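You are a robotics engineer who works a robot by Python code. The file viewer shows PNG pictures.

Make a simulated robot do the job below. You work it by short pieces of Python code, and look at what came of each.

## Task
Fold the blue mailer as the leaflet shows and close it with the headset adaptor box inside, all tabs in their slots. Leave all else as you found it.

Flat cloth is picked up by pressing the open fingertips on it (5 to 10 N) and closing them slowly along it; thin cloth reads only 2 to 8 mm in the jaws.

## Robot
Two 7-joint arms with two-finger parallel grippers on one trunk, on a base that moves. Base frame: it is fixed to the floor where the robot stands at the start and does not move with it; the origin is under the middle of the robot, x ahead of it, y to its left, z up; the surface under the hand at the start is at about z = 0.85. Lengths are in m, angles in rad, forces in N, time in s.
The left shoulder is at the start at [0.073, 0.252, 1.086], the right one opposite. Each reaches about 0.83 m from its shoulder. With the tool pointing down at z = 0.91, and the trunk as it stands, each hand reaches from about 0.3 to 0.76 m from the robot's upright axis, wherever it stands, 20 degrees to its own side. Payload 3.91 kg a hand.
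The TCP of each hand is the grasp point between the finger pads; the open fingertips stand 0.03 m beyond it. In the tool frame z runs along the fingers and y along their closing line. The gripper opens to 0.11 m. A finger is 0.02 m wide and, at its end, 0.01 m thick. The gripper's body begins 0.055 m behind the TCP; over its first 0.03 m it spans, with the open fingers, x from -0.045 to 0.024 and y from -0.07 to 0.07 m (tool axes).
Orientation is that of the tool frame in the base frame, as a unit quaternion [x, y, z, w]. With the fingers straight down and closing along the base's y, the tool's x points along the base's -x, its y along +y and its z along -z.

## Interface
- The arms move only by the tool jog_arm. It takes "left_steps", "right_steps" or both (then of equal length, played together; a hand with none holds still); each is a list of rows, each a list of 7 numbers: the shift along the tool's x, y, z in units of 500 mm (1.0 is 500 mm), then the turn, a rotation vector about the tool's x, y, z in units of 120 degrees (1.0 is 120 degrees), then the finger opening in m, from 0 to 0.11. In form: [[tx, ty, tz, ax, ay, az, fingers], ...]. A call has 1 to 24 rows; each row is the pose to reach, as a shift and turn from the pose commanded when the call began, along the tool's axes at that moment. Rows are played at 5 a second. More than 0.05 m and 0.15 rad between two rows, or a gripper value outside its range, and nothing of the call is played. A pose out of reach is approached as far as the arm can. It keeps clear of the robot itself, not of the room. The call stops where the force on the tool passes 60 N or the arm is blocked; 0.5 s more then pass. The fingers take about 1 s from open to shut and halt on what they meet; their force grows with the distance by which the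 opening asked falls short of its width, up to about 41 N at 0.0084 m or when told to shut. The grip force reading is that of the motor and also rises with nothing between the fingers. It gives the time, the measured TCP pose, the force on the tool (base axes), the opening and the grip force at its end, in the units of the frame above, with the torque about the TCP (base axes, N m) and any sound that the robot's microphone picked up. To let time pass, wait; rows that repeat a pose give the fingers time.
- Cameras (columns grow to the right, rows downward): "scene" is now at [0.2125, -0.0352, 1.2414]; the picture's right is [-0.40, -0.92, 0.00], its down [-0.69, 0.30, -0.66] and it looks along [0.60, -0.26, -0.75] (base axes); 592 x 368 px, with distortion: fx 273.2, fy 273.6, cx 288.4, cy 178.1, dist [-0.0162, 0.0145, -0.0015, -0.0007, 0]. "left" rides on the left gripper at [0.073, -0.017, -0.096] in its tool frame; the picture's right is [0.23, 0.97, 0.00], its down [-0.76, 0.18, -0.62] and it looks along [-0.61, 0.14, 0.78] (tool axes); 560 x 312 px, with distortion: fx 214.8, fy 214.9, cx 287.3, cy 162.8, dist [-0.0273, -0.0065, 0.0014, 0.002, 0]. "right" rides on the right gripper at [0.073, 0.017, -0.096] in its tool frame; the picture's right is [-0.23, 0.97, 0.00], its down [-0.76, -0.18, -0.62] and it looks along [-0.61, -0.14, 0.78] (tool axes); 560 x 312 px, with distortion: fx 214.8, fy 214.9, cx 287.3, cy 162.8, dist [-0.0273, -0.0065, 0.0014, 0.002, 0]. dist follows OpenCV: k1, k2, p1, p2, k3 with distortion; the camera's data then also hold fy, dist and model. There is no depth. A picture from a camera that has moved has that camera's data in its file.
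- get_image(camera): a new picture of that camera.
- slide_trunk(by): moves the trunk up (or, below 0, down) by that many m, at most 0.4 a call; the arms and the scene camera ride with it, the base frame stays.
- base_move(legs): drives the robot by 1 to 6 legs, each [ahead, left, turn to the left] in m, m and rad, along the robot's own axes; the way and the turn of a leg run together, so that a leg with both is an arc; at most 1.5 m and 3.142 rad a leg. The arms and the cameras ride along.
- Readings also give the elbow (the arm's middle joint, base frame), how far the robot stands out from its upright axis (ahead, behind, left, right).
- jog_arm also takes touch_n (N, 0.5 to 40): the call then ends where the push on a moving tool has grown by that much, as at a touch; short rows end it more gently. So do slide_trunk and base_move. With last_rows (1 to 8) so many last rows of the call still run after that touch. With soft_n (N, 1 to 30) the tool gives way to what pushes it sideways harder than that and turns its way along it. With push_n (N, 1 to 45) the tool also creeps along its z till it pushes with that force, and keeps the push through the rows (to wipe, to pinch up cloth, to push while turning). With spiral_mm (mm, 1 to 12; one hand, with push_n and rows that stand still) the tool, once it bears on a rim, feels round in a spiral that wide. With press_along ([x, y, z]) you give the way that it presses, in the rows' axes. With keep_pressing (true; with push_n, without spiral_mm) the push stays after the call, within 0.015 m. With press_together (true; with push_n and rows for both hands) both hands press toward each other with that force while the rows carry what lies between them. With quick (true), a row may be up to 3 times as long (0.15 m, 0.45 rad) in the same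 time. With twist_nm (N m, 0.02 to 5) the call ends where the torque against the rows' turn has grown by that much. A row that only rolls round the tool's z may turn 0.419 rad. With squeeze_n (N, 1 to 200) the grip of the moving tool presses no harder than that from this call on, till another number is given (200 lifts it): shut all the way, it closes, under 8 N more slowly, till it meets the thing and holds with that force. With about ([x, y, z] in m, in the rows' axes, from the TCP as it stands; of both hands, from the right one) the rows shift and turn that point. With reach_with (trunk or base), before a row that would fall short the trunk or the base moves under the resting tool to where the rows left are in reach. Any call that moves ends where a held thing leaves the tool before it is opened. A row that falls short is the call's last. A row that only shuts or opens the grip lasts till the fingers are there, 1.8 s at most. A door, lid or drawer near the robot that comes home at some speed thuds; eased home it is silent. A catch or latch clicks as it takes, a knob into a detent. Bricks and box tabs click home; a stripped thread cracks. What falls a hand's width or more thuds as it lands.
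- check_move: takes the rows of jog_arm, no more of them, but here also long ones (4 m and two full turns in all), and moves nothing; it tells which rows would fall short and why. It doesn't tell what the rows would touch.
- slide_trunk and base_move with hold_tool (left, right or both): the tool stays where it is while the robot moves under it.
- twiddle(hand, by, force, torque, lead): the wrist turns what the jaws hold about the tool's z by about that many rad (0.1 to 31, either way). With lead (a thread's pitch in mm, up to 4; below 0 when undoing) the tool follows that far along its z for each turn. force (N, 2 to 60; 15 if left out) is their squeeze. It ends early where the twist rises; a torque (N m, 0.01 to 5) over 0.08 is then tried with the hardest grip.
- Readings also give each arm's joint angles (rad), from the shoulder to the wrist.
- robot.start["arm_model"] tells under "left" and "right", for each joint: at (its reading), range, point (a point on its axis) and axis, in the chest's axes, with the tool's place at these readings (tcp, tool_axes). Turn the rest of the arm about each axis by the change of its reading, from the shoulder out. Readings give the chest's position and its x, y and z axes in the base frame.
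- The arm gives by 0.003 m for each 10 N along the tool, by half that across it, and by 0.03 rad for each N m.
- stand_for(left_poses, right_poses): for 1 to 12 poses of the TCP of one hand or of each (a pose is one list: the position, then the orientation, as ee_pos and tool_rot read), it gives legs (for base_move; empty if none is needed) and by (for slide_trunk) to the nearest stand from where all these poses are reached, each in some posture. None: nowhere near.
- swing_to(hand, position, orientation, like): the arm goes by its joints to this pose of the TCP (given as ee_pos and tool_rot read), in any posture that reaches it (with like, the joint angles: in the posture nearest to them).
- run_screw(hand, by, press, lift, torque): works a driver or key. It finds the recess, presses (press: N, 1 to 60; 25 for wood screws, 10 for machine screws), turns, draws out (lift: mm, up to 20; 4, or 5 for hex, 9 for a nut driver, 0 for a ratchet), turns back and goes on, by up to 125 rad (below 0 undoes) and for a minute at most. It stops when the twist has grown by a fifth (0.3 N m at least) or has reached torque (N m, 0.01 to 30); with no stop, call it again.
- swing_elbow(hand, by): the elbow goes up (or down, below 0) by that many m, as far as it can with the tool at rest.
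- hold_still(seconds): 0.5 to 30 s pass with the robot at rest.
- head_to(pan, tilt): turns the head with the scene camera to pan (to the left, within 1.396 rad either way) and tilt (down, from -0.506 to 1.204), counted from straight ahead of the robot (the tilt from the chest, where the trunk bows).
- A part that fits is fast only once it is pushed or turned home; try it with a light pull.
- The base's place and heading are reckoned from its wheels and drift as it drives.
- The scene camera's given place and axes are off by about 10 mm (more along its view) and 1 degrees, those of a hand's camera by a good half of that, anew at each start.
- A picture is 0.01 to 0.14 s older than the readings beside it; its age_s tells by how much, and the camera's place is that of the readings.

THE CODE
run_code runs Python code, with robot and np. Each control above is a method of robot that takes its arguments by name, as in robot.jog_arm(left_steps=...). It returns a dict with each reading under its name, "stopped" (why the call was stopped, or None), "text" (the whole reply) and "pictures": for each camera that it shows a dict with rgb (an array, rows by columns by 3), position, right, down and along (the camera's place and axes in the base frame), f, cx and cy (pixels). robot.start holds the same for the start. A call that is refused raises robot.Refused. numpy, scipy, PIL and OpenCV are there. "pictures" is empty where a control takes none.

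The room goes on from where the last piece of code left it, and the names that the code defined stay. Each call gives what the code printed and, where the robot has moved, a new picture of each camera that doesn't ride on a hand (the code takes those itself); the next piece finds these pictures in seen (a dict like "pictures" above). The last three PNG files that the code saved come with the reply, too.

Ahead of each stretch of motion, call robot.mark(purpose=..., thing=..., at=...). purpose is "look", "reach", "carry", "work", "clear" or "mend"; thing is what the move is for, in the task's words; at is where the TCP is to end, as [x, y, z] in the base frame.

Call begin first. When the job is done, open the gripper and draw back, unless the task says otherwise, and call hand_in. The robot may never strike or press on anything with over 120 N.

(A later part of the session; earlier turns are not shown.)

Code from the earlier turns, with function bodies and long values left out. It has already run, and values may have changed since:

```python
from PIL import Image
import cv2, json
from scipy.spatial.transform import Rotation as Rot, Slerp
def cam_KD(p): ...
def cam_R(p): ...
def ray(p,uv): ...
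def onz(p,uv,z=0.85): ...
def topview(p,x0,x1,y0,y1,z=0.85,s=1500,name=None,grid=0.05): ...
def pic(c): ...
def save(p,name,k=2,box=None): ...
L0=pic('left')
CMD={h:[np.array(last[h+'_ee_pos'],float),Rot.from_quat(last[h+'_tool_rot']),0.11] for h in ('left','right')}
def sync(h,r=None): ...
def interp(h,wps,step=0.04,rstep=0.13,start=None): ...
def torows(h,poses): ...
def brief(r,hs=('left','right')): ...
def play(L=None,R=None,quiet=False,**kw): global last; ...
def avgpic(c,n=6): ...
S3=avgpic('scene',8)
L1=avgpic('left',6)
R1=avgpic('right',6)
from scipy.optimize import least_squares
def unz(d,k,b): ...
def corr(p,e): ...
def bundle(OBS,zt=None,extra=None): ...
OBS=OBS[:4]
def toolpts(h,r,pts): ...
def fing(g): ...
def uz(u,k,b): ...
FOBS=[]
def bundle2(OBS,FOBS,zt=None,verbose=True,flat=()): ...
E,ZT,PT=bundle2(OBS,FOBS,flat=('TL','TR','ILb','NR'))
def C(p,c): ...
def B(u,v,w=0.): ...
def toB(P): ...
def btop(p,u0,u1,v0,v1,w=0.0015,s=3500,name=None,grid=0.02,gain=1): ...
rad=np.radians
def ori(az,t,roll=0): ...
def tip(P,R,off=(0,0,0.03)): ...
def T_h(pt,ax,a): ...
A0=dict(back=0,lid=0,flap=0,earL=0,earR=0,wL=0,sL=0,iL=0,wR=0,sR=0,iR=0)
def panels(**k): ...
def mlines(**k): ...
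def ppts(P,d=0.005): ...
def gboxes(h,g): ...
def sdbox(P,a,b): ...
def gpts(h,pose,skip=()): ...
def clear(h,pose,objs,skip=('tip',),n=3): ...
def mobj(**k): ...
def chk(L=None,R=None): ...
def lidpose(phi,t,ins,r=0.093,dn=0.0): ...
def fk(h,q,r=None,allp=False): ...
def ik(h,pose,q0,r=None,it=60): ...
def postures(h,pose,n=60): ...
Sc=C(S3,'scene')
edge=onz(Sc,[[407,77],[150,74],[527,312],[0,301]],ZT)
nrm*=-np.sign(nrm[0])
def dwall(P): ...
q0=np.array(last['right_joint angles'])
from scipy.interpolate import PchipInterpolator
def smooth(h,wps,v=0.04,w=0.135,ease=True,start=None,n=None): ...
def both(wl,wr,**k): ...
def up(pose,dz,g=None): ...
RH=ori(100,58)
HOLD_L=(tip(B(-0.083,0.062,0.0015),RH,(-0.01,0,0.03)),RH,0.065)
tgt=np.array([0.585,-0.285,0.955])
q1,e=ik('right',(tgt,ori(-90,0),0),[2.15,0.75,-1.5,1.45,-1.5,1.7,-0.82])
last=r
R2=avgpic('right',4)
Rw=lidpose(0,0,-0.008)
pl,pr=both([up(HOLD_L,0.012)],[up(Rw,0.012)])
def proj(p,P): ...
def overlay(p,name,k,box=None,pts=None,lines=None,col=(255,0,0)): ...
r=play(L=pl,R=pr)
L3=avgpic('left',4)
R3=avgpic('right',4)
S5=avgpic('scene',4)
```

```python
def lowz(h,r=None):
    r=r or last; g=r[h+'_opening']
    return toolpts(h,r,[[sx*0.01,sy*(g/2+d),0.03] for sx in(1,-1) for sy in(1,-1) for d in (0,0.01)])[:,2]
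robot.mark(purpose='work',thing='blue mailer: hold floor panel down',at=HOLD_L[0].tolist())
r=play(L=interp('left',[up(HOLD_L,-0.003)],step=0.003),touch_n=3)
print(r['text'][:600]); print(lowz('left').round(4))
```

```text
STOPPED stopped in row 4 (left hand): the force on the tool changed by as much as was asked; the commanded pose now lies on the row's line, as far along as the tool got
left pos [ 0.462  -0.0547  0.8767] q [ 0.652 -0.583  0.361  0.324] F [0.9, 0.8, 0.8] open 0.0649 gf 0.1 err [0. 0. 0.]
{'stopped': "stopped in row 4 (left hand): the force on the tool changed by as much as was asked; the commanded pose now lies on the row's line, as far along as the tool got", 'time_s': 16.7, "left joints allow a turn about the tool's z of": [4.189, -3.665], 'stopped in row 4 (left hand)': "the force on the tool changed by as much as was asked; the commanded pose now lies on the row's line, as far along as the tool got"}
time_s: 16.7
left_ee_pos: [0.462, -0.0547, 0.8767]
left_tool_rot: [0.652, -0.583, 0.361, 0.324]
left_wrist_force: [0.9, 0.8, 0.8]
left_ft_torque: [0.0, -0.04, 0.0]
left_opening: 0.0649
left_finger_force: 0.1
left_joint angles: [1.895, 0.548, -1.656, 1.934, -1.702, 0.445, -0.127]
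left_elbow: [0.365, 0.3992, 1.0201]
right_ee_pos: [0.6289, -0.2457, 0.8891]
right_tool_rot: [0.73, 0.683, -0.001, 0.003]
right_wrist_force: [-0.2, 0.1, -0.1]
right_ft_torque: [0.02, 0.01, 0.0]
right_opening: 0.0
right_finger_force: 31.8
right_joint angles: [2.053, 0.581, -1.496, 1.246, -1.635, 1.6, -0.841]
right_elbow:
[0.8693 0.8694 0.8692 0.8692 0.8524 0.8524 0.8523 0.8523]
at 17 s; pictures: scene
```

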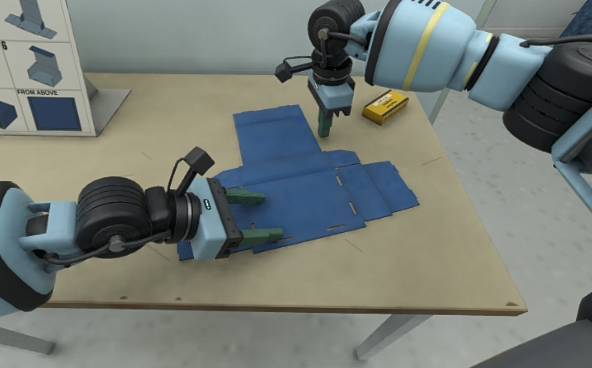

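```python
def press(h,F,dirw=(0,0,-1),n=4,keep=True,poses=None):
    d=CMD[h][1].inv().apply(dirw).tolist()
    P=poses or [tuple(CMD[h])]*n
    kw=dict(push_n=F,press_along=d)
    if keep: kw['keep_pressing']=True
    r=play(**{('L' if h=='left' else 'R'):P},**kw); sync(h,r); return r
r=press('left',18); print(lowz('left').round(4), r['left_ft_torque'])
robot.mark(purpose='reach',thing='blue mailer: lid edge',at=up(Rw,0.003)[0].tolist())
r=play(R=interp('right',[up(Rw,0.0)],step=0.002),touch_n=2.5)
brief(r,('left',)); print(lowz('right').round(4))
```

```text
left pos [ 0.4614 -0.0569  0.8756] q [ 0.647 -0.581  0.368  0.33 ] F [0.1, 1.2, 18.6] open 0.0649 gf 0.1 err [-0.6 -2.2 -1.1]
{'stopped': None, 'time_s': 17.6, "left joints allow a turn about the tool's z of": [4.189, -3.316]}
[0.8688 0.8688 0.8689 0.8689 0.8516 0.8516 0.8517 0.8517] [-0.37, 0.04, -0.01]
STOPPED stopped in row 6 (right hand): the force on the tool changed by as much as was asked; the commanded pose now lies on the row's line, as far along as the tool got
right pos [ 0.6274 -0.2463  0.8798] q [ 0.73   0.683 -0.001  0.003] F [-1.1, 0.8, 0.7] open 0.0 gf 32.0 err [0. 0. 0.]
{'stopped': "stopped in row 6 (right hand): the force on the tool changed by as much as was asked; the commanded pose now lies on the row's line, as far along as the tool got", 'time_s': 19.7, "right joints allow a turn about the tool's z of": [3.84, -2.094], 'stopped in row 6 (right hand)': "the force on the tool changed by as much as was asked; the commanded pose now lies on the row's line, as far along as the tool got"}
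left pos [ 0.4612 -0.0568  0.8755] q [ 0.647 -0.58   0.369  0.33 ] F [-0.4, 0.5, 17.3] open 0.0649 gf 0.1 err [-0.2  0.1 -0.1]
{'stopped': "stopped in row 6 (right hand): the force on the tool changed by as much as was asked; the commanded pose now lies on the row's line, as far along as the tool got", 'time_s': 19.7, "right joints allow a turn about the tool's z of": [3.84, -2.094], 'stopped in row 6 (right hand)': "the force on the tool changed by as much as was asked; the commanded pose now lies on the row's line, as far along as the tool got"}
[0.8497 0.8498 0.8497 0.8497 0.8499 0.8499 0.8499 0.8498]
at 20 s; pictures: scene
```

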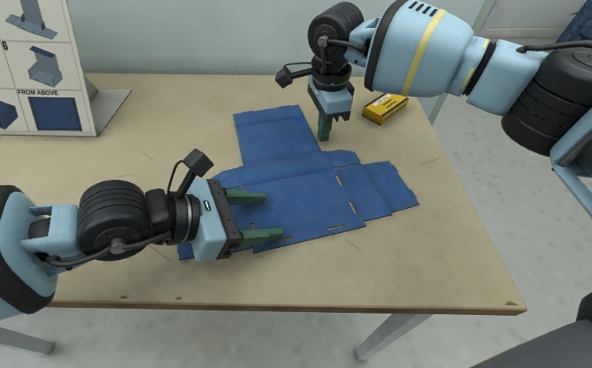

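```python
E,ZT,PT=bundle2(OBS,FOBS,zt=0.8498,flat=('TL','TR','ILb','NR'))
ZT=0.8498
vv=PT['AL']-PT['AR']+PT['ILf']-PT['IRf']; ang=np.arctan2(-vv[0],vv[1]); print('yaw',np.degrees(ang))
RB_=Rot.from_euler('z',ang); O=(PT['GL']+PT['GR'])/2; O[2]=ZT; print(O)
for n in ('AL','AR','ILf','IRf','TL','TR','RB','FL'): print(n,(toB(PT[n])*1000).round(1))
def play(L=None,R=None,quiet=False,**kw):
    global last
    P={h:list(v) for h,v in (('left',L),('right',R)) if v}
    n=max(len(v) for v in P.values())
    for h in P: P[h]+= [P[h][-1]]*(n-len(P[h]))
    nch=int(np.ceil(n/24)); sz=int(np.ceil(n/nch))
    for i in range(0,n,sz):
        a={h+'_steps':torows(h,P[h][i:i+sz]) for h in P}
        r=robot.jog_arm(**a,**kw); last=r
        if r['stopped']:
            for h in P:
                D=interp(h,P[h][i:i+sz],step=0.0001,rstep=0.002); m=np.array(r[h+'_ee_pos']); Rm=Rot.from_quat(r[h+'_tool_rot'])
                j=int(np.argmin([np.linalg.norm(d[0]-m)+0.02*(d[1].inv()*Rm).magnitude() for d in D])); CMD[h]=list(D[j])
            print('STOPPED',r['stopped'][:90]); break
        for h in P: CMD[h]=list(P[h][min(n,i+sz)-1])
    if not quiet: brief(r,tuple(P))
    return r
def brief(r,hs=('left','right')):
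    for h in hs:
        R=Rot.from_quat(r[h+'_tool_rot'])
        print(h,'tipB',(toB(toolpts(h,r,[0,0,0.03]))*1000).round(1),'F',r[h+'_wrist_force'],'T',r[h+'_ft_torque'],'open',r[h+'_opening'],'gf',r[h+'_finger_force'],'err',np.round((np.array(r[h+'_ee_pos'])-CMD[h][0])*1000,1),round(np.degrees((R.inv()*CMD[h][1]).magnitude()),1))
    ex={k:v for k,v in r.items() if not k.startswith(('left','right','stopped')) and k not in ('text','pictures','trunk travel left (down, up)','robot x, y, heading','stands out','chest position','chest axes','head pan, tilt')}
    print(ex)
CMD['right'][0][:2]=Rw[0][:2]; CMD['right'][1]=Rw[1]
vdir=RB_.apply([0,1,0]); udir=RB_.apply([1,0,0])
p=CMD['right'][0]+vdir*0.014
robot.mark(purpose='work',thing='blue mailer: catch the lid edge',at=p.tolist())
r=play(R=interp('right',[(p,)],step=0.0015),touch_n=3.5); brief(r,('left',)); print(lowz('right').round(4))
R4=avgpic('right',4)
overlay(C(L3,'left'),'a.png',2,lines=mlines());overlay(C(R4,'right'),'b.png',2.5,lines=mlines())
```

```text
cost 30.56378205487015 ztable 0.8495565230267327 tip [0.00945844 0.00015167 0.02842625]
[[0.2, 0.2], [0.1, -0.1], [-0.9, -0.3], [-0.9, -0.4], [-0.4, 0.1], [0.4, -0.0], [0.1, -0.1], [-0.1, -0.2], [0.1, 0.4], [-1.1, -0.3], [-0.9, 0.1], [0.3, 0.3], [0.1, -0.5], [0.1, -0.5]]
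scene rms 0.23 []
left rms 0.21 []
left rms 0.18 []
right rms 0.11 []
scene [-0.0051 -0.0068  0.0024 -0.0207 -0.005   0.0124]
left [ 0.0001  0.005   0.009   0.0081 -0.     -0.0067]
right [-0.0009  0.      0.0034  0.0017  0.0042 -0.0051]
yaw -3.6732727020317246
[ 0.54217075 -0.14165251  0.8498    ]
AL [-135.3   94.4    0.9]
AR [-135.3  -93.2    1.2]
ILf [-118.7  204.4    1.1]
IRf [-118.7 -203.9    0.5]
TL [223.3  80.1   1.3]
TR [224.7 -82.8   1.1]
RB [-31.1 -86.8   1. ]
FL [-124.8   45.5    1.3]
STOPPED stopped in row 7 (right hand): the force on the tool changed by as much as was asked; the 
right tipB [ 91.1 -91.   -0.2] F [0.1, -0.8, -0.1] T [-0.04, 0.05, 0.01] open 0.0 gf 31.6 err [-0.9  0.  -0.2] 0.4
{'time_s': 21.6}
left tipB [-81.7  53.9  10.4] F [-0.8, -0.1, 17.9] T [-0.41, 0.08, 0.01] open 0.0649 gf 0.1 err [-0.2 -0.1 -0.1] 0.2
{'time_s': 21.6}
[0.8496 0.8496 0.8496 0.8495 0.8496 0.8497 0.8496 0.8496]
at 22 s; pictures: scene, a.png, b.png
```

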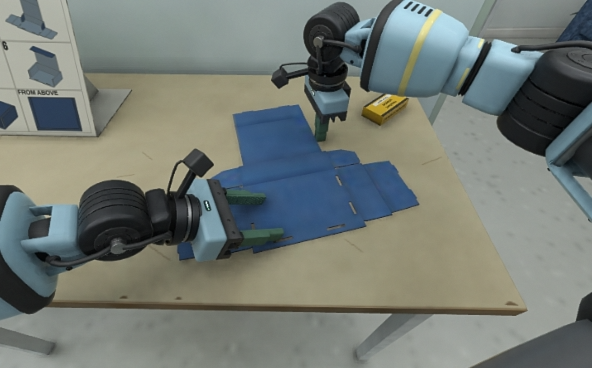

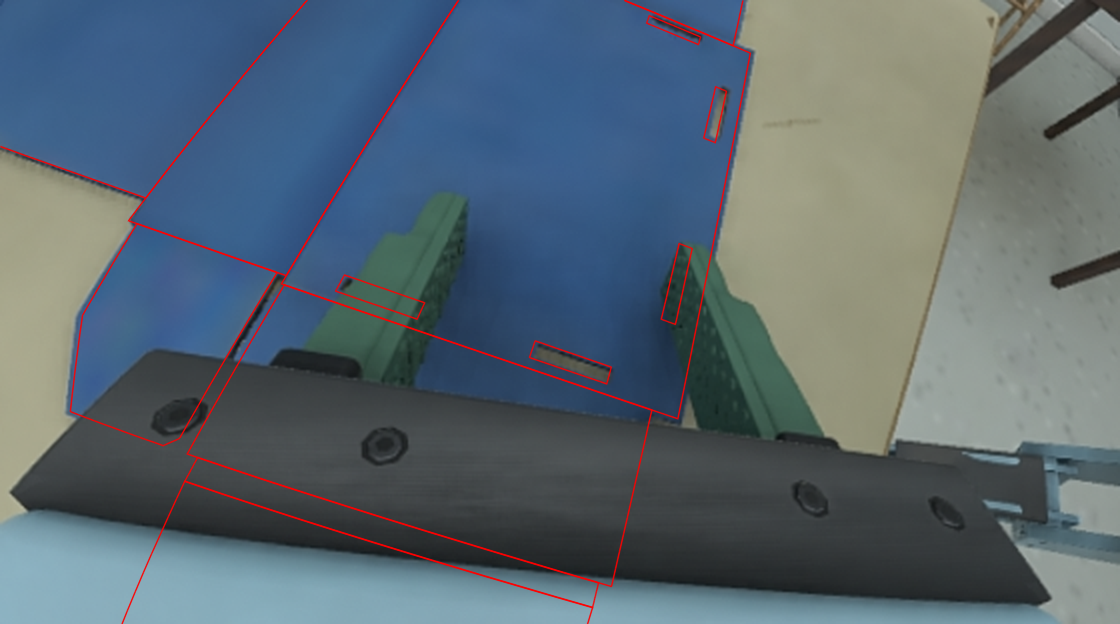

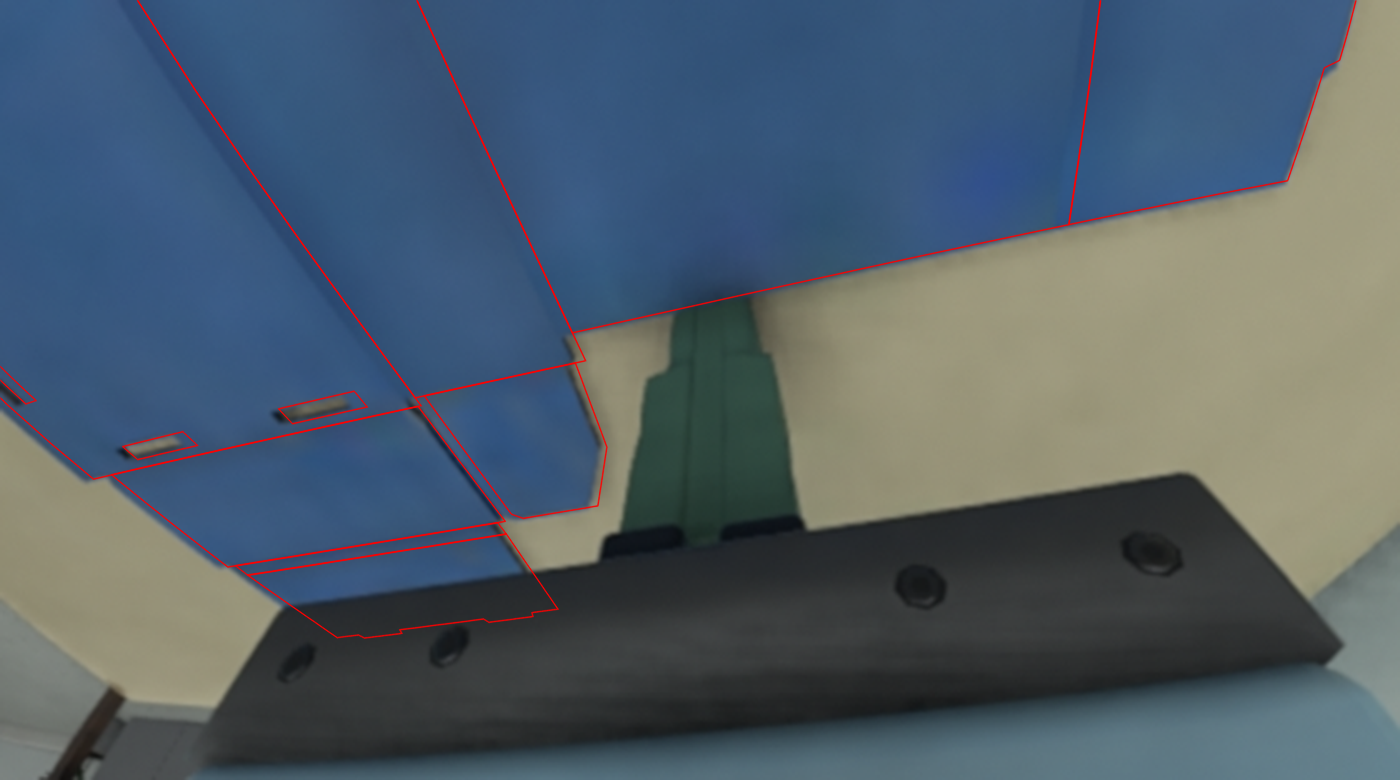

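```python
p0=CMD['right'][0].copy(); Rr=CMD['right'][1]
def arcd(phi,r=0.092): return RB_.apply([r*(np.cos(rad(phi))-1),0,r*np.sin(rad(phi))])
poses=[(p0+arcd(f),Rr,0.0) for f in (0,0,0,1,2.5,4.5,7,10,12.5,14)]
robot.mark(purpose='work',thing='blue mailer: raise back wall',at=poses[-1][0].tolist())
r=play(R=poses,push_n=3.5,press_along=Rr.inv().apply(vdir).tolist()); brief(r,('left',))
R5=avgpic('right',4); S6=avgpic('scene',4)
overlay(C(S6,'scene'),'a.png',5,(150,50,450,290),lines=mlines(back=14));overlay(C(R5,'right'),'b.png',2.5,lines=mlines(back=14))
```

```text
right tipB [ 89.5 -84.6  22.8] F [-0.5, 0.3, 0.0] T [-0.02, -0.01, -0.01] open 0.0 gf 31.4 err [0.6 6.4 0.5] 0.4
{'time_s': 24.0}
left tipB [-81.7  54.   10.4] F [0.1, 0.2, 17.4] T [-0.38, 0.03, 0.01] open 0.0649 gf 0.1 err [-0.1  0.  -0.1] 0.2
{'time_s': 24.0}
at 24 s; pictures: scene, a.png, b.png
```

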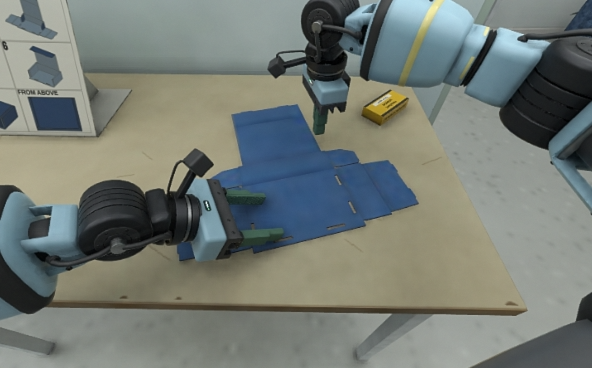

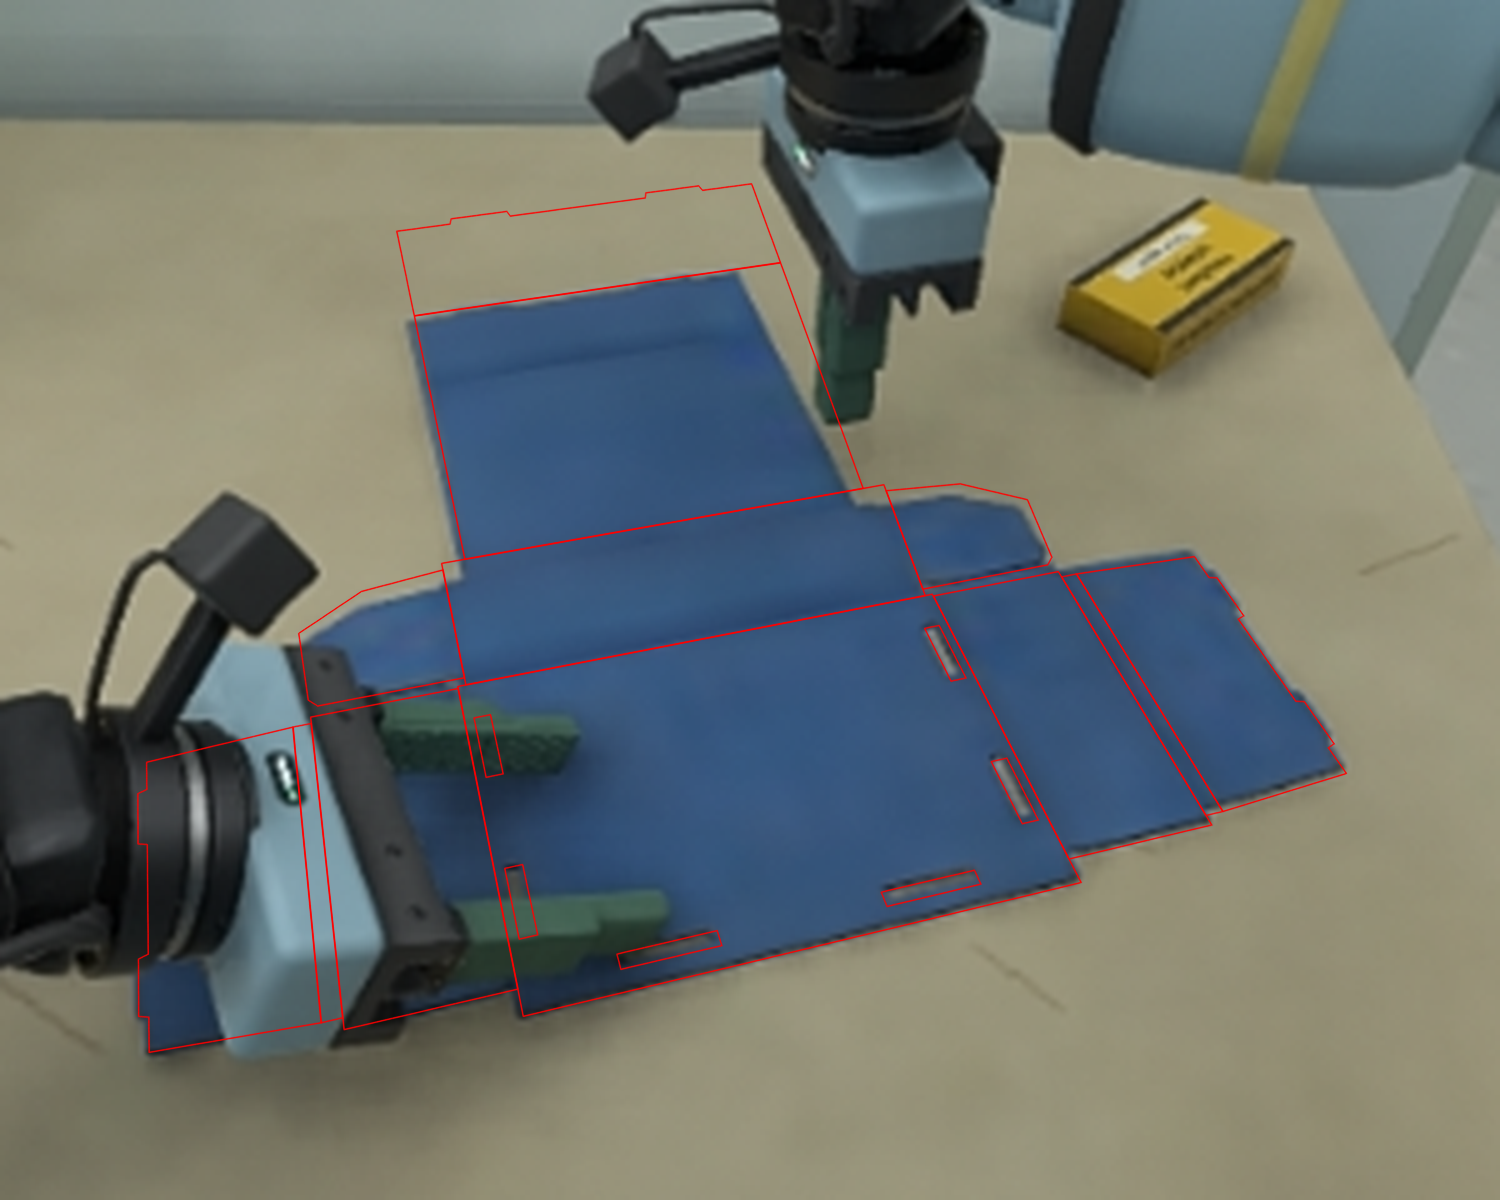

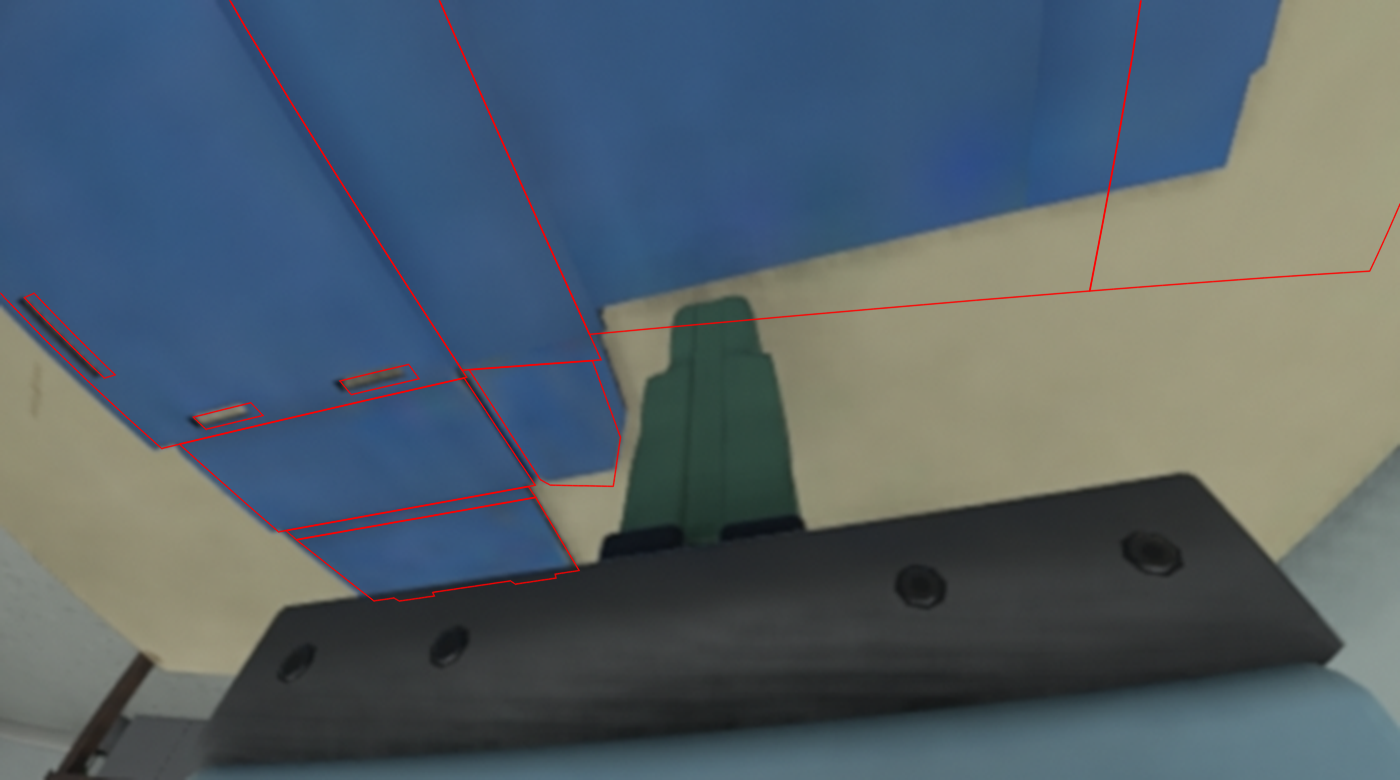

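```python
from scipy.ndimage import map_coordinates
def setpose(o,a):
    global O,RB_,ang,udir,vdir
    O=np.array(o,float); ang=a; RB_=Rot.from_euler('z',a); udir=RB_.apply([1,0,0]); vdir=RB_.apply([0,1,0])
def edgepts(A,only=None,d=0.006):
    out=[];cen=[];tan=[]
    F=panels(**A)
    for n,P in F.items():
        if n.startswith('slot') or (only and n not in only): continue
        Q=np.vstack([P,P[:1]])
        for a,b in zip(Q[:-1],Q[1:]):
            m=int((np.linalg.norm(b-a)+1e-5)/d)
            for t in (np.arange(m)+0.5)/max(m,1): out.append(a+(b-a)*t); cen.append(P.mean(0)); tan.append((b-a)/np.linalg.norm(b-a))
    return np.array(out),np.array(cen),np.array(tan)
def fitmodel(pics,A,free=(),pose=True,rng=(6,4,3,2.5),only=None,verbose=True):
    A={**A0,**A}; o0=O.copy(); a0=ang; x=np.r_[np.zeros(3),[A[k] for k in free]]; x0=x.copy()
    def apply(x):
        if pose: setpose(o0+np.array([x[0],x[1],0])/1000,a0+rad(x[2]))
        return {**A,**dict(zip(free,x[3:]))}
    for w in rng:
        P,Cn,T=edgepts(apply(x),only); M=[]
        for p in pics:
            im=p['rgb'].astype(float); u=proj(p,P); t=proj(p,P+T*0.001)-u; t/=np.linalg.norm(t,axis=1)[:,None]+1e-9
            n=np.c_[-t[:,1],t[:,0]]; n*=np.sign(((u-proj(p,P+(Cn-P)*0.05))*n).sum(1))[:,None]
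            ss=np.arange(-w-2,w+2.01,0.25); G=u[:,None,:]+n[:,None,:]*ss[None,:,None]
            ok=(G[...,0].min(1)>1)&(G[...,1].min(1)>1)&(G[...,0].max(1)<im.shape[1]-2)&(G[...,1].max(1)<im.shape[0]-2)
            V=np.stack([map_coordinates(im[...,c],[G[...,1],G[...,0]],order=1) for c in range(3)],-1)
            card=lambda v:(v[...,2]>1.55*v[...,0])&(v[...,2]>1.22*v[...,1])&(v[...,2]>45)
            bg=lambda v:(v[...,2]<1.12*v[...,0])&(v[...,0]>75)&(v[...,1]<1.15*v[...,0])
            ok&=card(V[:,0])&bg(V[:,-1]); idx=[];tg=[]
            for i in np.where(ok)[0]:
                b=V[i,:,0]; mid=(b[0]+b[-1])/2; j=np.where(b<mid)[0]
                if len(j)==0 or j[-1]>=len(ss)-1: continue
                j=j[-1]; s=ss[j]+0.25*(mid-b[j])/(b[j+1]-b[j]); idx.append(i); tg.append(u[i]+n[i]*s)
            if idx: M.append((p,np.array(idx),np.array(tg),n[idx]))
        def f(x):
            P=edgepts(apply(x),only)[0]
            return np.concatenate([((proj(p,P[i])-tg)*n).sum(1)+0.4 for p,i,tg,n in M]+[(x-x0)*0.03])
        s=least_squares(f,x,loss='soft_l1',f_scale=0.7,diff_step=None,x_scale=1.0); x=s.x
    A=apply(x)
    if verbose: print('fit d(mm,mm,deg)',x[:3].round(2),{k:round(float(A[k]),1) for k in free},'n',[len(m[1]) for m in M],'rms',np.sqrt((s.fun**2).mean()).round(2),'O',O.round(4),round(np.degrees(ang),2))
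    return A
o_,a_=O.copy(),ang
for ps in ([C(S5,'scene')],[C(R4,'right')],[C(L3,'left')],[C(S5,'scene'),C(R4,'right'),C(L3,'left')]):
    setpose(o_,a_); fitmodel(ps,{},free=('back',))
L5=avgpic('left',4)
for ps in ([C(S6,'scene')],[C(R5,'right')],[C(L5,'left')],[C(S6,'scene'),C(R5,'right'),C(L5,'left')]):
    setpose(o_,a_); fitmodel(ps,{},free=('back',))
overlay(C(R5,'right'),'b.png',2.5,lines=mlines());brief(last)
```

```text
fit d(mm,mm,deg) [-0.08 -0.22 -0.01] {'back': 0.2} n [189] rms 0.34 O [ 0.5421 -0.1419  0.8498] -3.69
fit d(mm,mm,deg) [-2.74 -0.11  0.18] {'back': 0.5} n [70] rms 0.69 O [ 0.5394 -0.1418  0.8498] -3.49
fit d(mm,mm,deg) [-1.44  2.43 -0.09] {'back': 2.5} n [45] rms 0.67 O [ 0.5407 -0.1392  0.8498] -3.76
fit d(mm,mm,deg) [-0.81  0.79 -0.34] {'back': 0.2} n [189, 75, 47] rms 0.89 O [ 0.5414 -0.1409  0.8498] -4.01
fit d(mm,mm,deg) [0.7  0.62 0.45] {'back': 0.2} n [177] rms 0.34 O [ 0.5429 -0.141   0.8498] -3.23
fit d(mm,mm,deg) [-3.43  1.04  1.1 ] {'back': 1.6} n [81] rms 0.84 O [ 0.5387 -0.1406  0.8498] -2.57
fit d(mm,mm,deg) [0.7  2.15 0.42] {'back': 0.7} n [45] rms 0.52 O [ 0.5429 -0.1395  0.8498] -3.26
fit d(mm,mm,deg) [0.47 1.67 0.25] {'back': 0.5} n [179, 82, 45] rms 0.87 O [ 0.5426 -0.14    0.8498] -3.42
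left tipB [-81.8  52.6  10.4] F [0.1, 0.2, 17.4] T [-0.38, 0.03, 0.01] open 0.0649 gf 0.1 err [-0.1  0.  -0.1] 0.2
right tipB [ 88.7 -86.7  22.8] F [-0.5, 0.3, 0.0] T [-0.02, -0.01, -0.01] open 0.0 gf 31.4 err [0.6 6.4 0.5] 0.4
{'time_s': 24.0}
at 24 s; pictures: b.png
```

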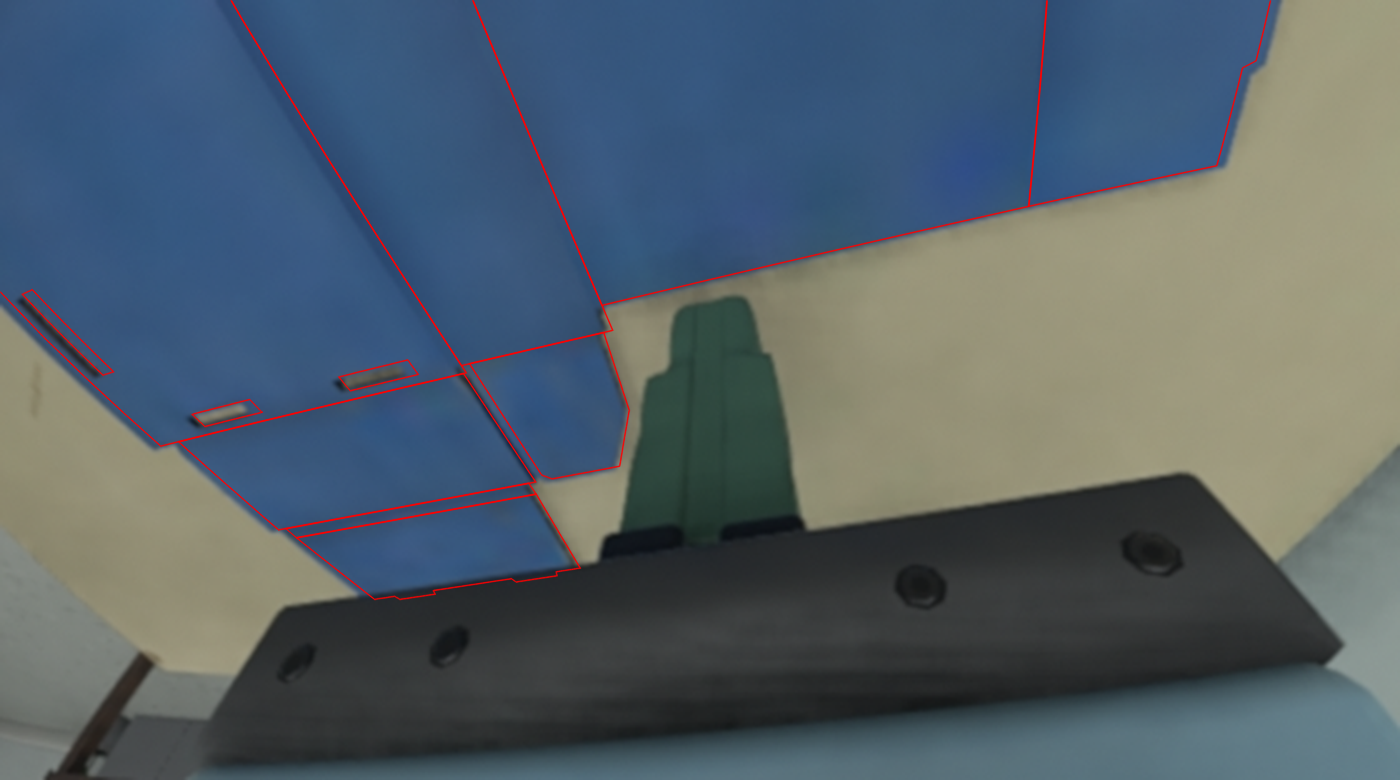

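```python
def match(p,P,Cn,T,w):
    im=p['rgb'].astype(float); u=proj(p,P); t=proj(p,P+T*0.001)-u; t/=np.linalg.norm(t,axis=1)[:,None]+1e-9
    n=np.c_[-t[:,1],t[:,0]]; n*=np.sign(((u-proj(p,P+(Cn-P)*0.05))*n).sum(1))[:,None]
    ss=np.arange(-w-2,w+2.01,0.25); G=u[:,None,:]+n[:,None,:]*ss[None,:,None]
    ok=(G[...,0].min(1)>1)&(G[...,1].min(1)>1)&(G[...,0].max(1)<im.shape[1]-2)&(G[...,1].max(1)<im.shape[0]-2)
    V=np.stack([map_coordinates(im[...,c],[G[...,1],G[...,0]],order=1) for c in range(3)],-1)
    card=lambda v:(v[...,2]>1.55*v[...,0])&(v[...,2]>1.22*v[...,1])&(v[...,2]>45)
    bg=lambda v:(v[...,2]<1.12*v[...,0])&(v[...,0]>75)&(v[...,1]<1.15*v[...,0])
    ok&=card(V[:,0])&bg(V[:,-1]); idx=[];tg=[]
    for i in np.where(ok)[0]:
        b=V[i,:,:2].mean(1); mid=(b[0]+b[-1])/2; j=np.where(b<mid)[0]
        if len(j)==0 or j[-1]>=len(ss)-1: continue
        j=j[-1]; s=ss[j]+0.25*(mid-b[j])/(b[j+1]-b[j]); idx.append(i); tg.append(u[i]+n[i]*s)
    return np.array(idx,int),np.array(tg).reshape(-1,2),n[idx]
setpose(o_,a_)
PICS=[('scene',S3),('scene',S5),('left',L0),('left',L1),('left',L3),('right',R1),('right',R2),('right',R3)]
cams=['scene','left','right']; sig={'scene':np.array([.006,.006,.01,.012,.012,.012]),'left':np.array([.004,.004,.005,.007,.007,.007])}; sig['right']=sig['left']
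P,Cn,T=edgepts({}); Pb=toB(P); Cb=toB(Cn); Tb_=RB_.inv().apply(T)
Nb=np.cross(Tb_,[0,0,1]); Nb*=np.sign(((Pb-Cb)*Nb).sum(1))[:,None]
def warp(x):
    Q=Pb.copy(); Q[:,2]=0.001
    Q[:,0]+=np.interp(Pb[:,0],[-0.1354,-0.001,0.052,0.223],[x[0],0,x[1],x[2]])
    Q[:,1]+=np.sign(Pb[:,1])*np.interp(np.abs(Pb[:,1]),[0,0.0815,0.0935,0.147,0.204],[0,x[3],x[4],x[5],x[6]])
    return Q
x=np.r_[E['scene'],E['left'],E['right'],np.zeros(3),np.zeros(7),0.0095,0,0.03,np.zeros(3)]
def world(x): return o_+np.array([x[18],x[19],0])+Rot.from_euler('z',a_+x[20]).apply(warp(x[21:28]))
for w in (4,2.5,2):
    Ex={c:x[6*i:6*i+6] for i,c in enumerate(cams)}
    M=[(c,p)+match(corr(p,Ex[c]),world(x),Cn,T,w) for c,p in PICS]
    def f(x):
        Ex={c:x[6*i:6*i+6] for i,c in enumerate(cams)}; W=world(x); t=x[28:31]
        res=[(((proj(corr(p,Ex[c]),W[i])-tg)*n).sum(1)+x[31+cams.index(c)]*100)/0.7 for c,p,i,tg,n in M]
        res+=[Ex[c]/sig[c] for c in cams]+[x[21:28]/0.002,(t-[0.01,0,0.03])/[0.001,0.001,0.001],x[31:]/0.003]
        res+=[(proj(corr(p,Ex[c]),toolpts(h,r,[sx*t[0],sy*(r[h+'_opening']/2+t[1]),t[2]]))[0]-u)/0.5 for c,p,h,r,sx,sy,u in FOBS]
        return np.concatenate(res)
    s=least_squares(f,x,loss='soft_l1',x_scale=0.01); x=s.x
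print(s.cost,len(s.fun)); k=0
for m in M: n=len(m[2]); print(m[0],n,np.sqrt((s.fun[k:k+n]**2).mean()).round(2)); k+=n
print(x[:18].reshape(3,6).round(4),(x[18:21]*1000).round(1),(x[21:28]*1000).round(1),x[28:].round(4),s.fun[-28:].round(1))
```

```text
527.3114806774539 1003
scene 240 1.01
scene 194 0.91
left 163 1.25
left 86 1.53
left 47 2.45
right 65 1.26
right 73 2.57
right 76 1.64
[[-0.0051 -0.0067  0.0025 -0.0207 -0.0049  0.0124]
 [ 0.0001  0.0049  0.0091  0.0081 -0.     -0.0067]
 [-0.0008 -0.0003  0.0034  0.0016  0.0041 -0.0051]] [-0.3 -0.1 -0.1] [-0.5  0.1  0.1  0.3 -0.   0.1  0.1] [0.0095 0.0001 0.0299 0.0001 0.     0.0001] [ 2.5 -1.4  2.1 -2.3 -3.1 -2.9 -2.8 -3.1  0.4 -1.4  1.9 -1.6 -2.  -1.2
 -2.2 -1.5 -1.   2.3 -0.2  1.2  0.4  2.   0.7  2.7  0.7  0.7  0.8  0.7]
at 24 s; pictures: none, as the robot has not moved
```

```python
print(s.status,s.nfev,s.message)
def gn(f,x,eps,it=8,c=1.5):
    x=np.array(x,float); eps=np.broadcast_to(eps,x.shape)
    for _ in range(it):
        r=f(x); J=np.array([(f(x+np.eye(len(x))[i]*eps[i])-r)/eps[i] for i in range(len(x))]).T
        w=1/np.sqrt(1+(r/c)**2); w[np.abs(J*eps).max(1)>50]=0
        x=x-np.linalg.lstsq(J*w[:,None],r*w,rcond=None)[0]
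    return x,f(x)
for w in (4,2.5,2):
    Ex={c:x[6*i:6*i+6] for i,c in enumerate(cams)}
    M=[(c,p)+match(corr(p,Ex[c]),world(x),Cn,T,w) for c,p in PICS]
    x,res=gn(f,x,1e-5,it=5)
k=0
for m in M: n=len(m[2]); print(m[0],n,np.sqrt((res[k:k+n]**2).mean()).round(2),np.median(np.abs(res[k:k+n])).round(2)); k+=n
print(x[:18].reshape(3,6).round(4),(x[18:21]*1000).round(1),(x[21:28]*1000).round(1),x[28:].round(4),res[-28:].round(1))
```

```text
3 16 `xtol` termination condition is satisfied.
scene 226 0.38 0.17
scene 188 0.4 0.13
left 155 0.69 0.29
left 78 1.14 0.3
left 45 0.83 0.18
right 68 0.69 0.25
right 73 0.85 0.33
right 81 0.84 0.3
[[-0.0018 -0.004   0.0016 -0.0254  0.0027  0.0094]
 [-0.0003  0.0033  0.0092  0.0108 -0.0024 -0.0058]
 [-0.0005 -0.0015  0.0017  0.003   0.0024 -0.0056]] [-0.2  1.1 -1.8] [-1.   0.6  2.9 -0.5 -2.5  0.2 -0.4] [0.0097 0.0012 0.0311 0.0049 0.0013 0.0105] [-0.1 -0.3 -0.3 -0.6 -0.6 -0.5 -0.8 -0.5 -1.5  0.6  0.   0.2 -3.7  1.
 -3.9  0.3  0.1  0.5 -2.7 -0.7 -2.7  0.1  0.4  0.   0.8 -0.1  1.2 -0.2]
at 24 s; pictures: none, as the robot has not moved
```

```python
E={c:x[6*i:6*i+6].copy() for i,c in enumerate(cams)}
setpose(o_+np.array([x[18],x[19],0]),a_+x[20])
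def panels(**k):
    a={**A0,**k}; h=1.0; out={}
    def add(n,T,poly): 
        P=np.c_[np.array(poly,float),np.full(len(poly),h),np.ones(len(poly))]@T.T; out[n]=P[:,:3]/1000
    add('base',np.eye(4),[(-136,-93.5),(-136,93.5),(-1,93.5),(-1,-93.5)])
    Tb=T_h((-1,0,h),(0,-1,0),a['back']); add('back',Tb,[(-1,-90.5),(-1,90.5),(52.5,90.5),(52.5,-90.5)])
    Tl=Tb@T_h((52.5,0,h),(0,-1,0),a['lid']); add('lid',Tl,[(52.5,-81.2),(52.5,81.2),(176,81.2),(176,-81.2)])
    Tf=Tl@T_h((176,0,h),(0,-1,0),a['flap']); add('flap',Tf,[(176,-81.2),(176,81.2),(225.5,81.2),(225.5,58),(228.5,57),(228.5,32),(225.5,31),(225.5,-31),(228.5,-32),(228.5,-57),(225.5,-58),(225.5,-81.2)])
    for s,n in ((1,'L'),(-1,'R')):
        add('ear'+n,Tb@T_h((0,s*90.5,h),(s,0,0),a['ear'+n]),[(2,s*90.5),(2,s*144),(5,s*147),(33,s*147),(46,s*122),(49,s*90.5)])
        Tw=T_h((0,s*93.5,h),(s,0,0),a['w'+n]); add('w'+n,Tw,[(-126.5,s*93.5),(-126.5,s*147),(-2,s*147),(-2,s*93.5)])
        Ts=Tw@T_h((0,s*147,h),(s,0,0),a['s'+n]); add('s'+n,Ts,[(-122.5,s*147),(-122.5,s*153.5),(-5,s*153.5),(-5,s*147)])
        Ti=Ts@T_h((0,s*153.5,h),(s,0,0),a['i'+n]); add('i'+n,Ti,[(-122.5,s*153.5),(-119.3,s*204),(-107,s*204),(-106,s*207),(-86,s*207),(-85,s*204),(-43,s*204),(-42,s*207),(-21,s*207),(-20,s*204),(-8,s*204),(-5,s*153.5)])
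        for j,(u0,u1) in enumerate(((-109.5,-82.5),(-44.5,-17.5))): add(f'slot{n}{j}',np.eye(4),[(u0,s*84),(u0,s*90),(u1,s*90),(u1,s*84)])
        add('slotF'+n,np.eye(4),[(-128,s*28),(-128,s*61),(-122.5,s*61),(-122.5,s*28)])
    return {n:O+RB_.apply(P) for n,P in out.items()}
def fitmodel(pics,A,free=(),pose=True,rng=(6,4,3,2.5),only=None,verbose=True):
    A={**A0,**A}; o0=O.copy(); a0=ang; x=np.r_[np.zeros(3),[A[k] for k in free]]; x0=x.copy()
    def apply(x):
        if pose: setpose(o0+np.array([x[0],x[1],0])/1000,a0+rad(x[2]))
        return {**A,**dict(zip(free,x[3:]))}
    for w in rng:
        P,Cn,T=edgepts(apply(x),only); M=[(p,)+match(p,P,Cn,T,w) for p in pics]; M=[m for m in M if len(m[1])]
        def f(x):
            P=edgepts(apply(x),only)[0]
            return np.concatenate([((proj(p,P[i])-tg)*n).sum(1)+0.5 for p,i,tg,n in M]+[(x-x0)*0.03])
        x,res=gn(f,x,1e-2,it=4,c=0.7)
    A=apply(x)
    if verbose: print('fit d(mm,mm,deg)',x[:3].round(2),{k:round(float(A[k]),1) for k in free},'n',[len(m[1]) for m in M],'rms',np.sqrt((res**2).mean()).round(2),'O',O.round(4),round(np.degrees(ang),2))
    return A
fitmodel([C(S6,'scene'),C(R5,'right'),C(L5,'left')],{},free=('back',))
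sync('right'); sync('left')
robot.mark(purpose='mend',thing='blue mailer: catch the lid edge again',at=B(0.135,-0.091,0.03).tolist())
r=press('left',28,n=3)
Rr=ori(-90,0); rc=0.136
def side(ins,w): return (tip(B(rc-0.001,-0.0812+ins,w),Rr,(0.0097,0,0.03)),Rr,0.0)
chk(R=[side(-0.004,0.002)])
r=play(R=smooth('right',[side(-0.005,0.012),side(-0.005,0.003)]))
```

```text
fit d(mm,mm,deg) [0.9  1.15 0.5 ] {'back': 0.2} n [177, 79, 45] rms 0.73 O [ 0.5429 -0.1394  0.8498] -3.28
left tipB [-81.8  51.9  10.4] F [0.1, -1.1, 27.9] T [-0.68, 0.22, -0.03] open 0.0649 gf 0.1 err [ 0.  -0.2 -0.3] 0.7
{'time_s': 24.9}
every row is in reach
right tipB [136.  -93.8   0.2] F [-0.1, -0.5, 0.2] T [0.02, 0.04, 0.04] open 0.0 gf 32.0 err [ 1.1  2.1 -2.8] 0.2
{'time_s': 26.5}
at 27 s; pictures: scene
```

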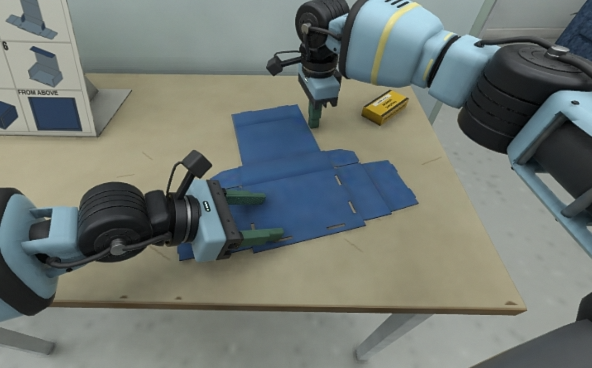

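```python
sync('right'); CMD['right'][1]=Rr
p=CMD['right'][0]+np.array([0,0,-0.0006])
r=play(R=interp('right',[(p+vdir*0.001,),(p+vdir*0.007,)],step=0.001),touch_n=3.5)
p=CMD['right'][0]+vdir*0.0007
r=play(R=[(p,Rr,0.0)]*3)
R6=avgpic('right',4); overlay(C(R6,'right'),'b.png',8,(220,80,350,170),lines=[])
```

```text
STOPPED stopped in row 8 (right hand): the force on the tool changed by as much as was asked; the 
right tipB [136.3 -91.8   1.7] F [-0.3, -0.3, 0.3] T [0.03, 0.01, -0.02] open 0.0 gf 31.5 err [0.3 0.  2.1] 0.2
{'time_s': 28.9}
right tipB [136.3 -91.9   1.7] F [0.3, -2.1, 0.4] T [-0.04, 0.05, 0.0] open 0.0 gf 31.8 err [ 0.2 -0.7  2.1] 0.4
{'time_s': 29.5}
at 30 s; pictures: scene, b.png
```

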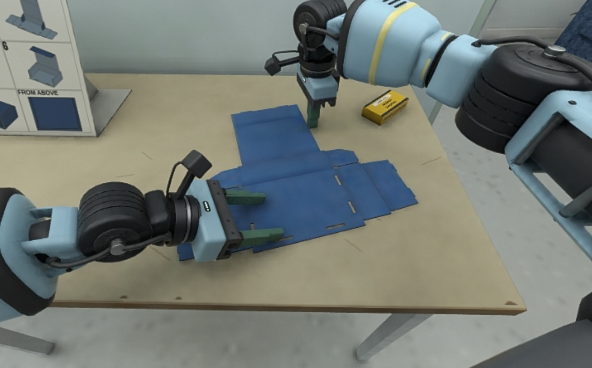

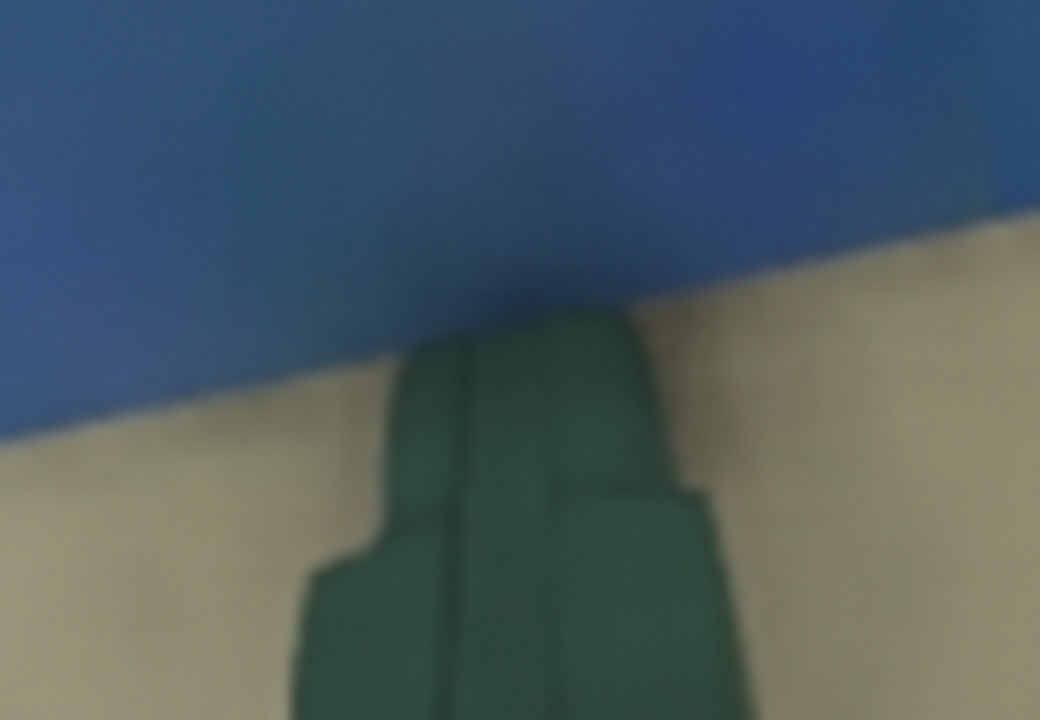

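```python
m=np.array(last['right_ee_pos']); CMD['right'][0]=m+vdir*0.0007
c=CMD['right'][0].copy(); Z=np.array([0,0,1.])
rows=[c-vdir*0.0013,c-vdir*0.0013-Z*0.0022,c-vdir*0.0013-Z*0.0022,c-Z*0.0022,c+vdir*0.0008-Z*0.0022,c+vdir*0.0008-Z*0.0022,c+vdir*0.0008-Z*0.0022]
r=play(R=[(p,Rr,0.0) for p in rows]); print(r['text'])
```

```text
right tipB [137.  -92.5   0.2] F [-1.1, -3.7, 2.4] T [-0.09, 0.01, 0.0] open 0.0 gf 32.0 err [ 0.5 -2.1  0.7] 0.5
{'time_s': 31.0}
time_s: 31.0
left_ee_pos: [0.4612, -0.0569, 0.8752]
left_tool_rot: [0.644, -0.578, 0.374, 0.334]
left_wrist_force: [-0.5, -0.2, 27.5]
left_mean force: [0.9, -0.15, 27.09]
left_still pressing with: 28
left_ft_torque: [-0.61, 0.18, 0.05]
left_opening: 0.0649
left_finger_force: 0.1
left_joint angles: [1.869, 0.555, -1.649, 1.929, -1.693, 0.408, -0.161]
left_elbow: [0.3653, 0.4027, 1.0123]
right_ee_pos: [0.6743, -0.2394, 0.88]
right_tool_rot: [0.728, 0.686, -0.002, 0.004]
right_wrist_force: [-1.1, -3.7, 2.4]
right_mean force: [-1.15, -2.73, 2.64]
right_ft_torque: [-0.09, 0.01, 0.0]
right_opening: 0.0
right_finger_force: 32.0
right_joint angles: [2.046, 0.407, -1.496, 0.901, -1.653, 1.58, -1.021]
right_elbow: [0.3901, -0.3554, 1.0686]
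right joints allow a turn about the tool's z of: [4.014, -1.92]
trunk travel left (down, up): [-0.35, 0.164]
robot x, y, heading: [-0.0011, 0.0026, -0.0]
stands out: [0.731, 0.307, 0.465, 0.424]
chest position: [0.0542, -0.0007, 1.0964]
chest axes: [[0.8606, -0.0001, -0.5094], [0.0001, 1.0, 0.0], [0.5094, 0.0, 0.8606]]
head pan, tilt: [-0.332, 0.88]
at 31 s; pictures: scene
```

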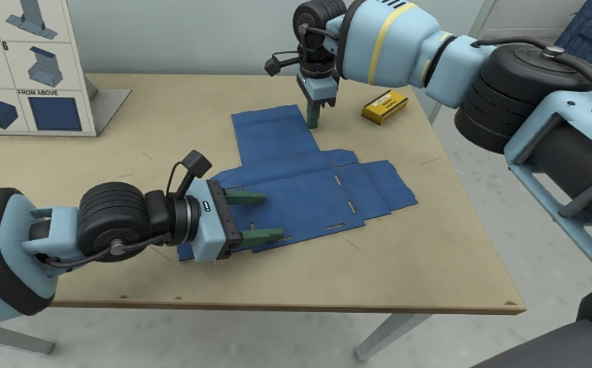

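```python
def brief(r,hs=('left','right')):
    for h in hs:
        R=Rot.from_quat(r[h+'_tool_rot']); F=r.get(h+'_mean force')
        print(h,'tipB',(toB(toolpts(h,r,[0,0,0.03]))*1000).round(1),'F',r[h+'_wrist_force'],'mean',F,'T',r[h+'_ft_torque'],'open',r[h+'_opening'],'gf',r[h+'_finger_force'],'err',np.round(RB_.inv().apply(np.array(r[h+'_ee_pos'])-CMD[h][0])*1000,1),round(np.degrees((R.inv()*CMD[h][1]).magnitude()),1))
    ex={k:v for k,v in r.items() if not k.startswith(('left','right','stopped')) and k not in ('text','pictures','trunk travel left (down, up)','robot x, y, heading','stands out','chest position','chest axes','head pan, tilt')}
    print(ex)
c=CMD['right'][0].copy()+vdir*0.001
rows=[c+Z*0.0003,c+Z*0.0005,c+Z*0.0015,c+Z*0.003,c+Z*0.0045,c+Z*0.0045,c+Z*0.0045]
robot.mark(purpose='work',thing='blue mailer: raise back wall',at=rows[-1].tolist())
r=play(R=[(p,Rr,0.0) for p in rows])
R7=avgpic('right',4); S7=avgpic('scene',4)
overlay(C(R7,'right'),'b.png',2.5,lines=mlines())
fitmodel([C(S7,'scene'),C(R7,'right')],{},free=('back','lid'));
```

```text
right tipB [136.4 -90.9   2.7] F [-1.4, -2.1, -0.8] mean [0.54, -3.01, -0.45] T [-0.06, 0.03, 0.02] open 0.0 gf 31.9 err [ 0.  -1.4 -1.3] 0.5
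{'time_s': 32.5}
fit d(mm,mm,deg) [0.14 0.2  0.29] {'back': 1.3, 'lid': -0.2} n [176, 71] rms 0.53 O [ 0.5431 -0.1392  0.8498] -2.99
at 33 s; pictures: scene, b.png
```

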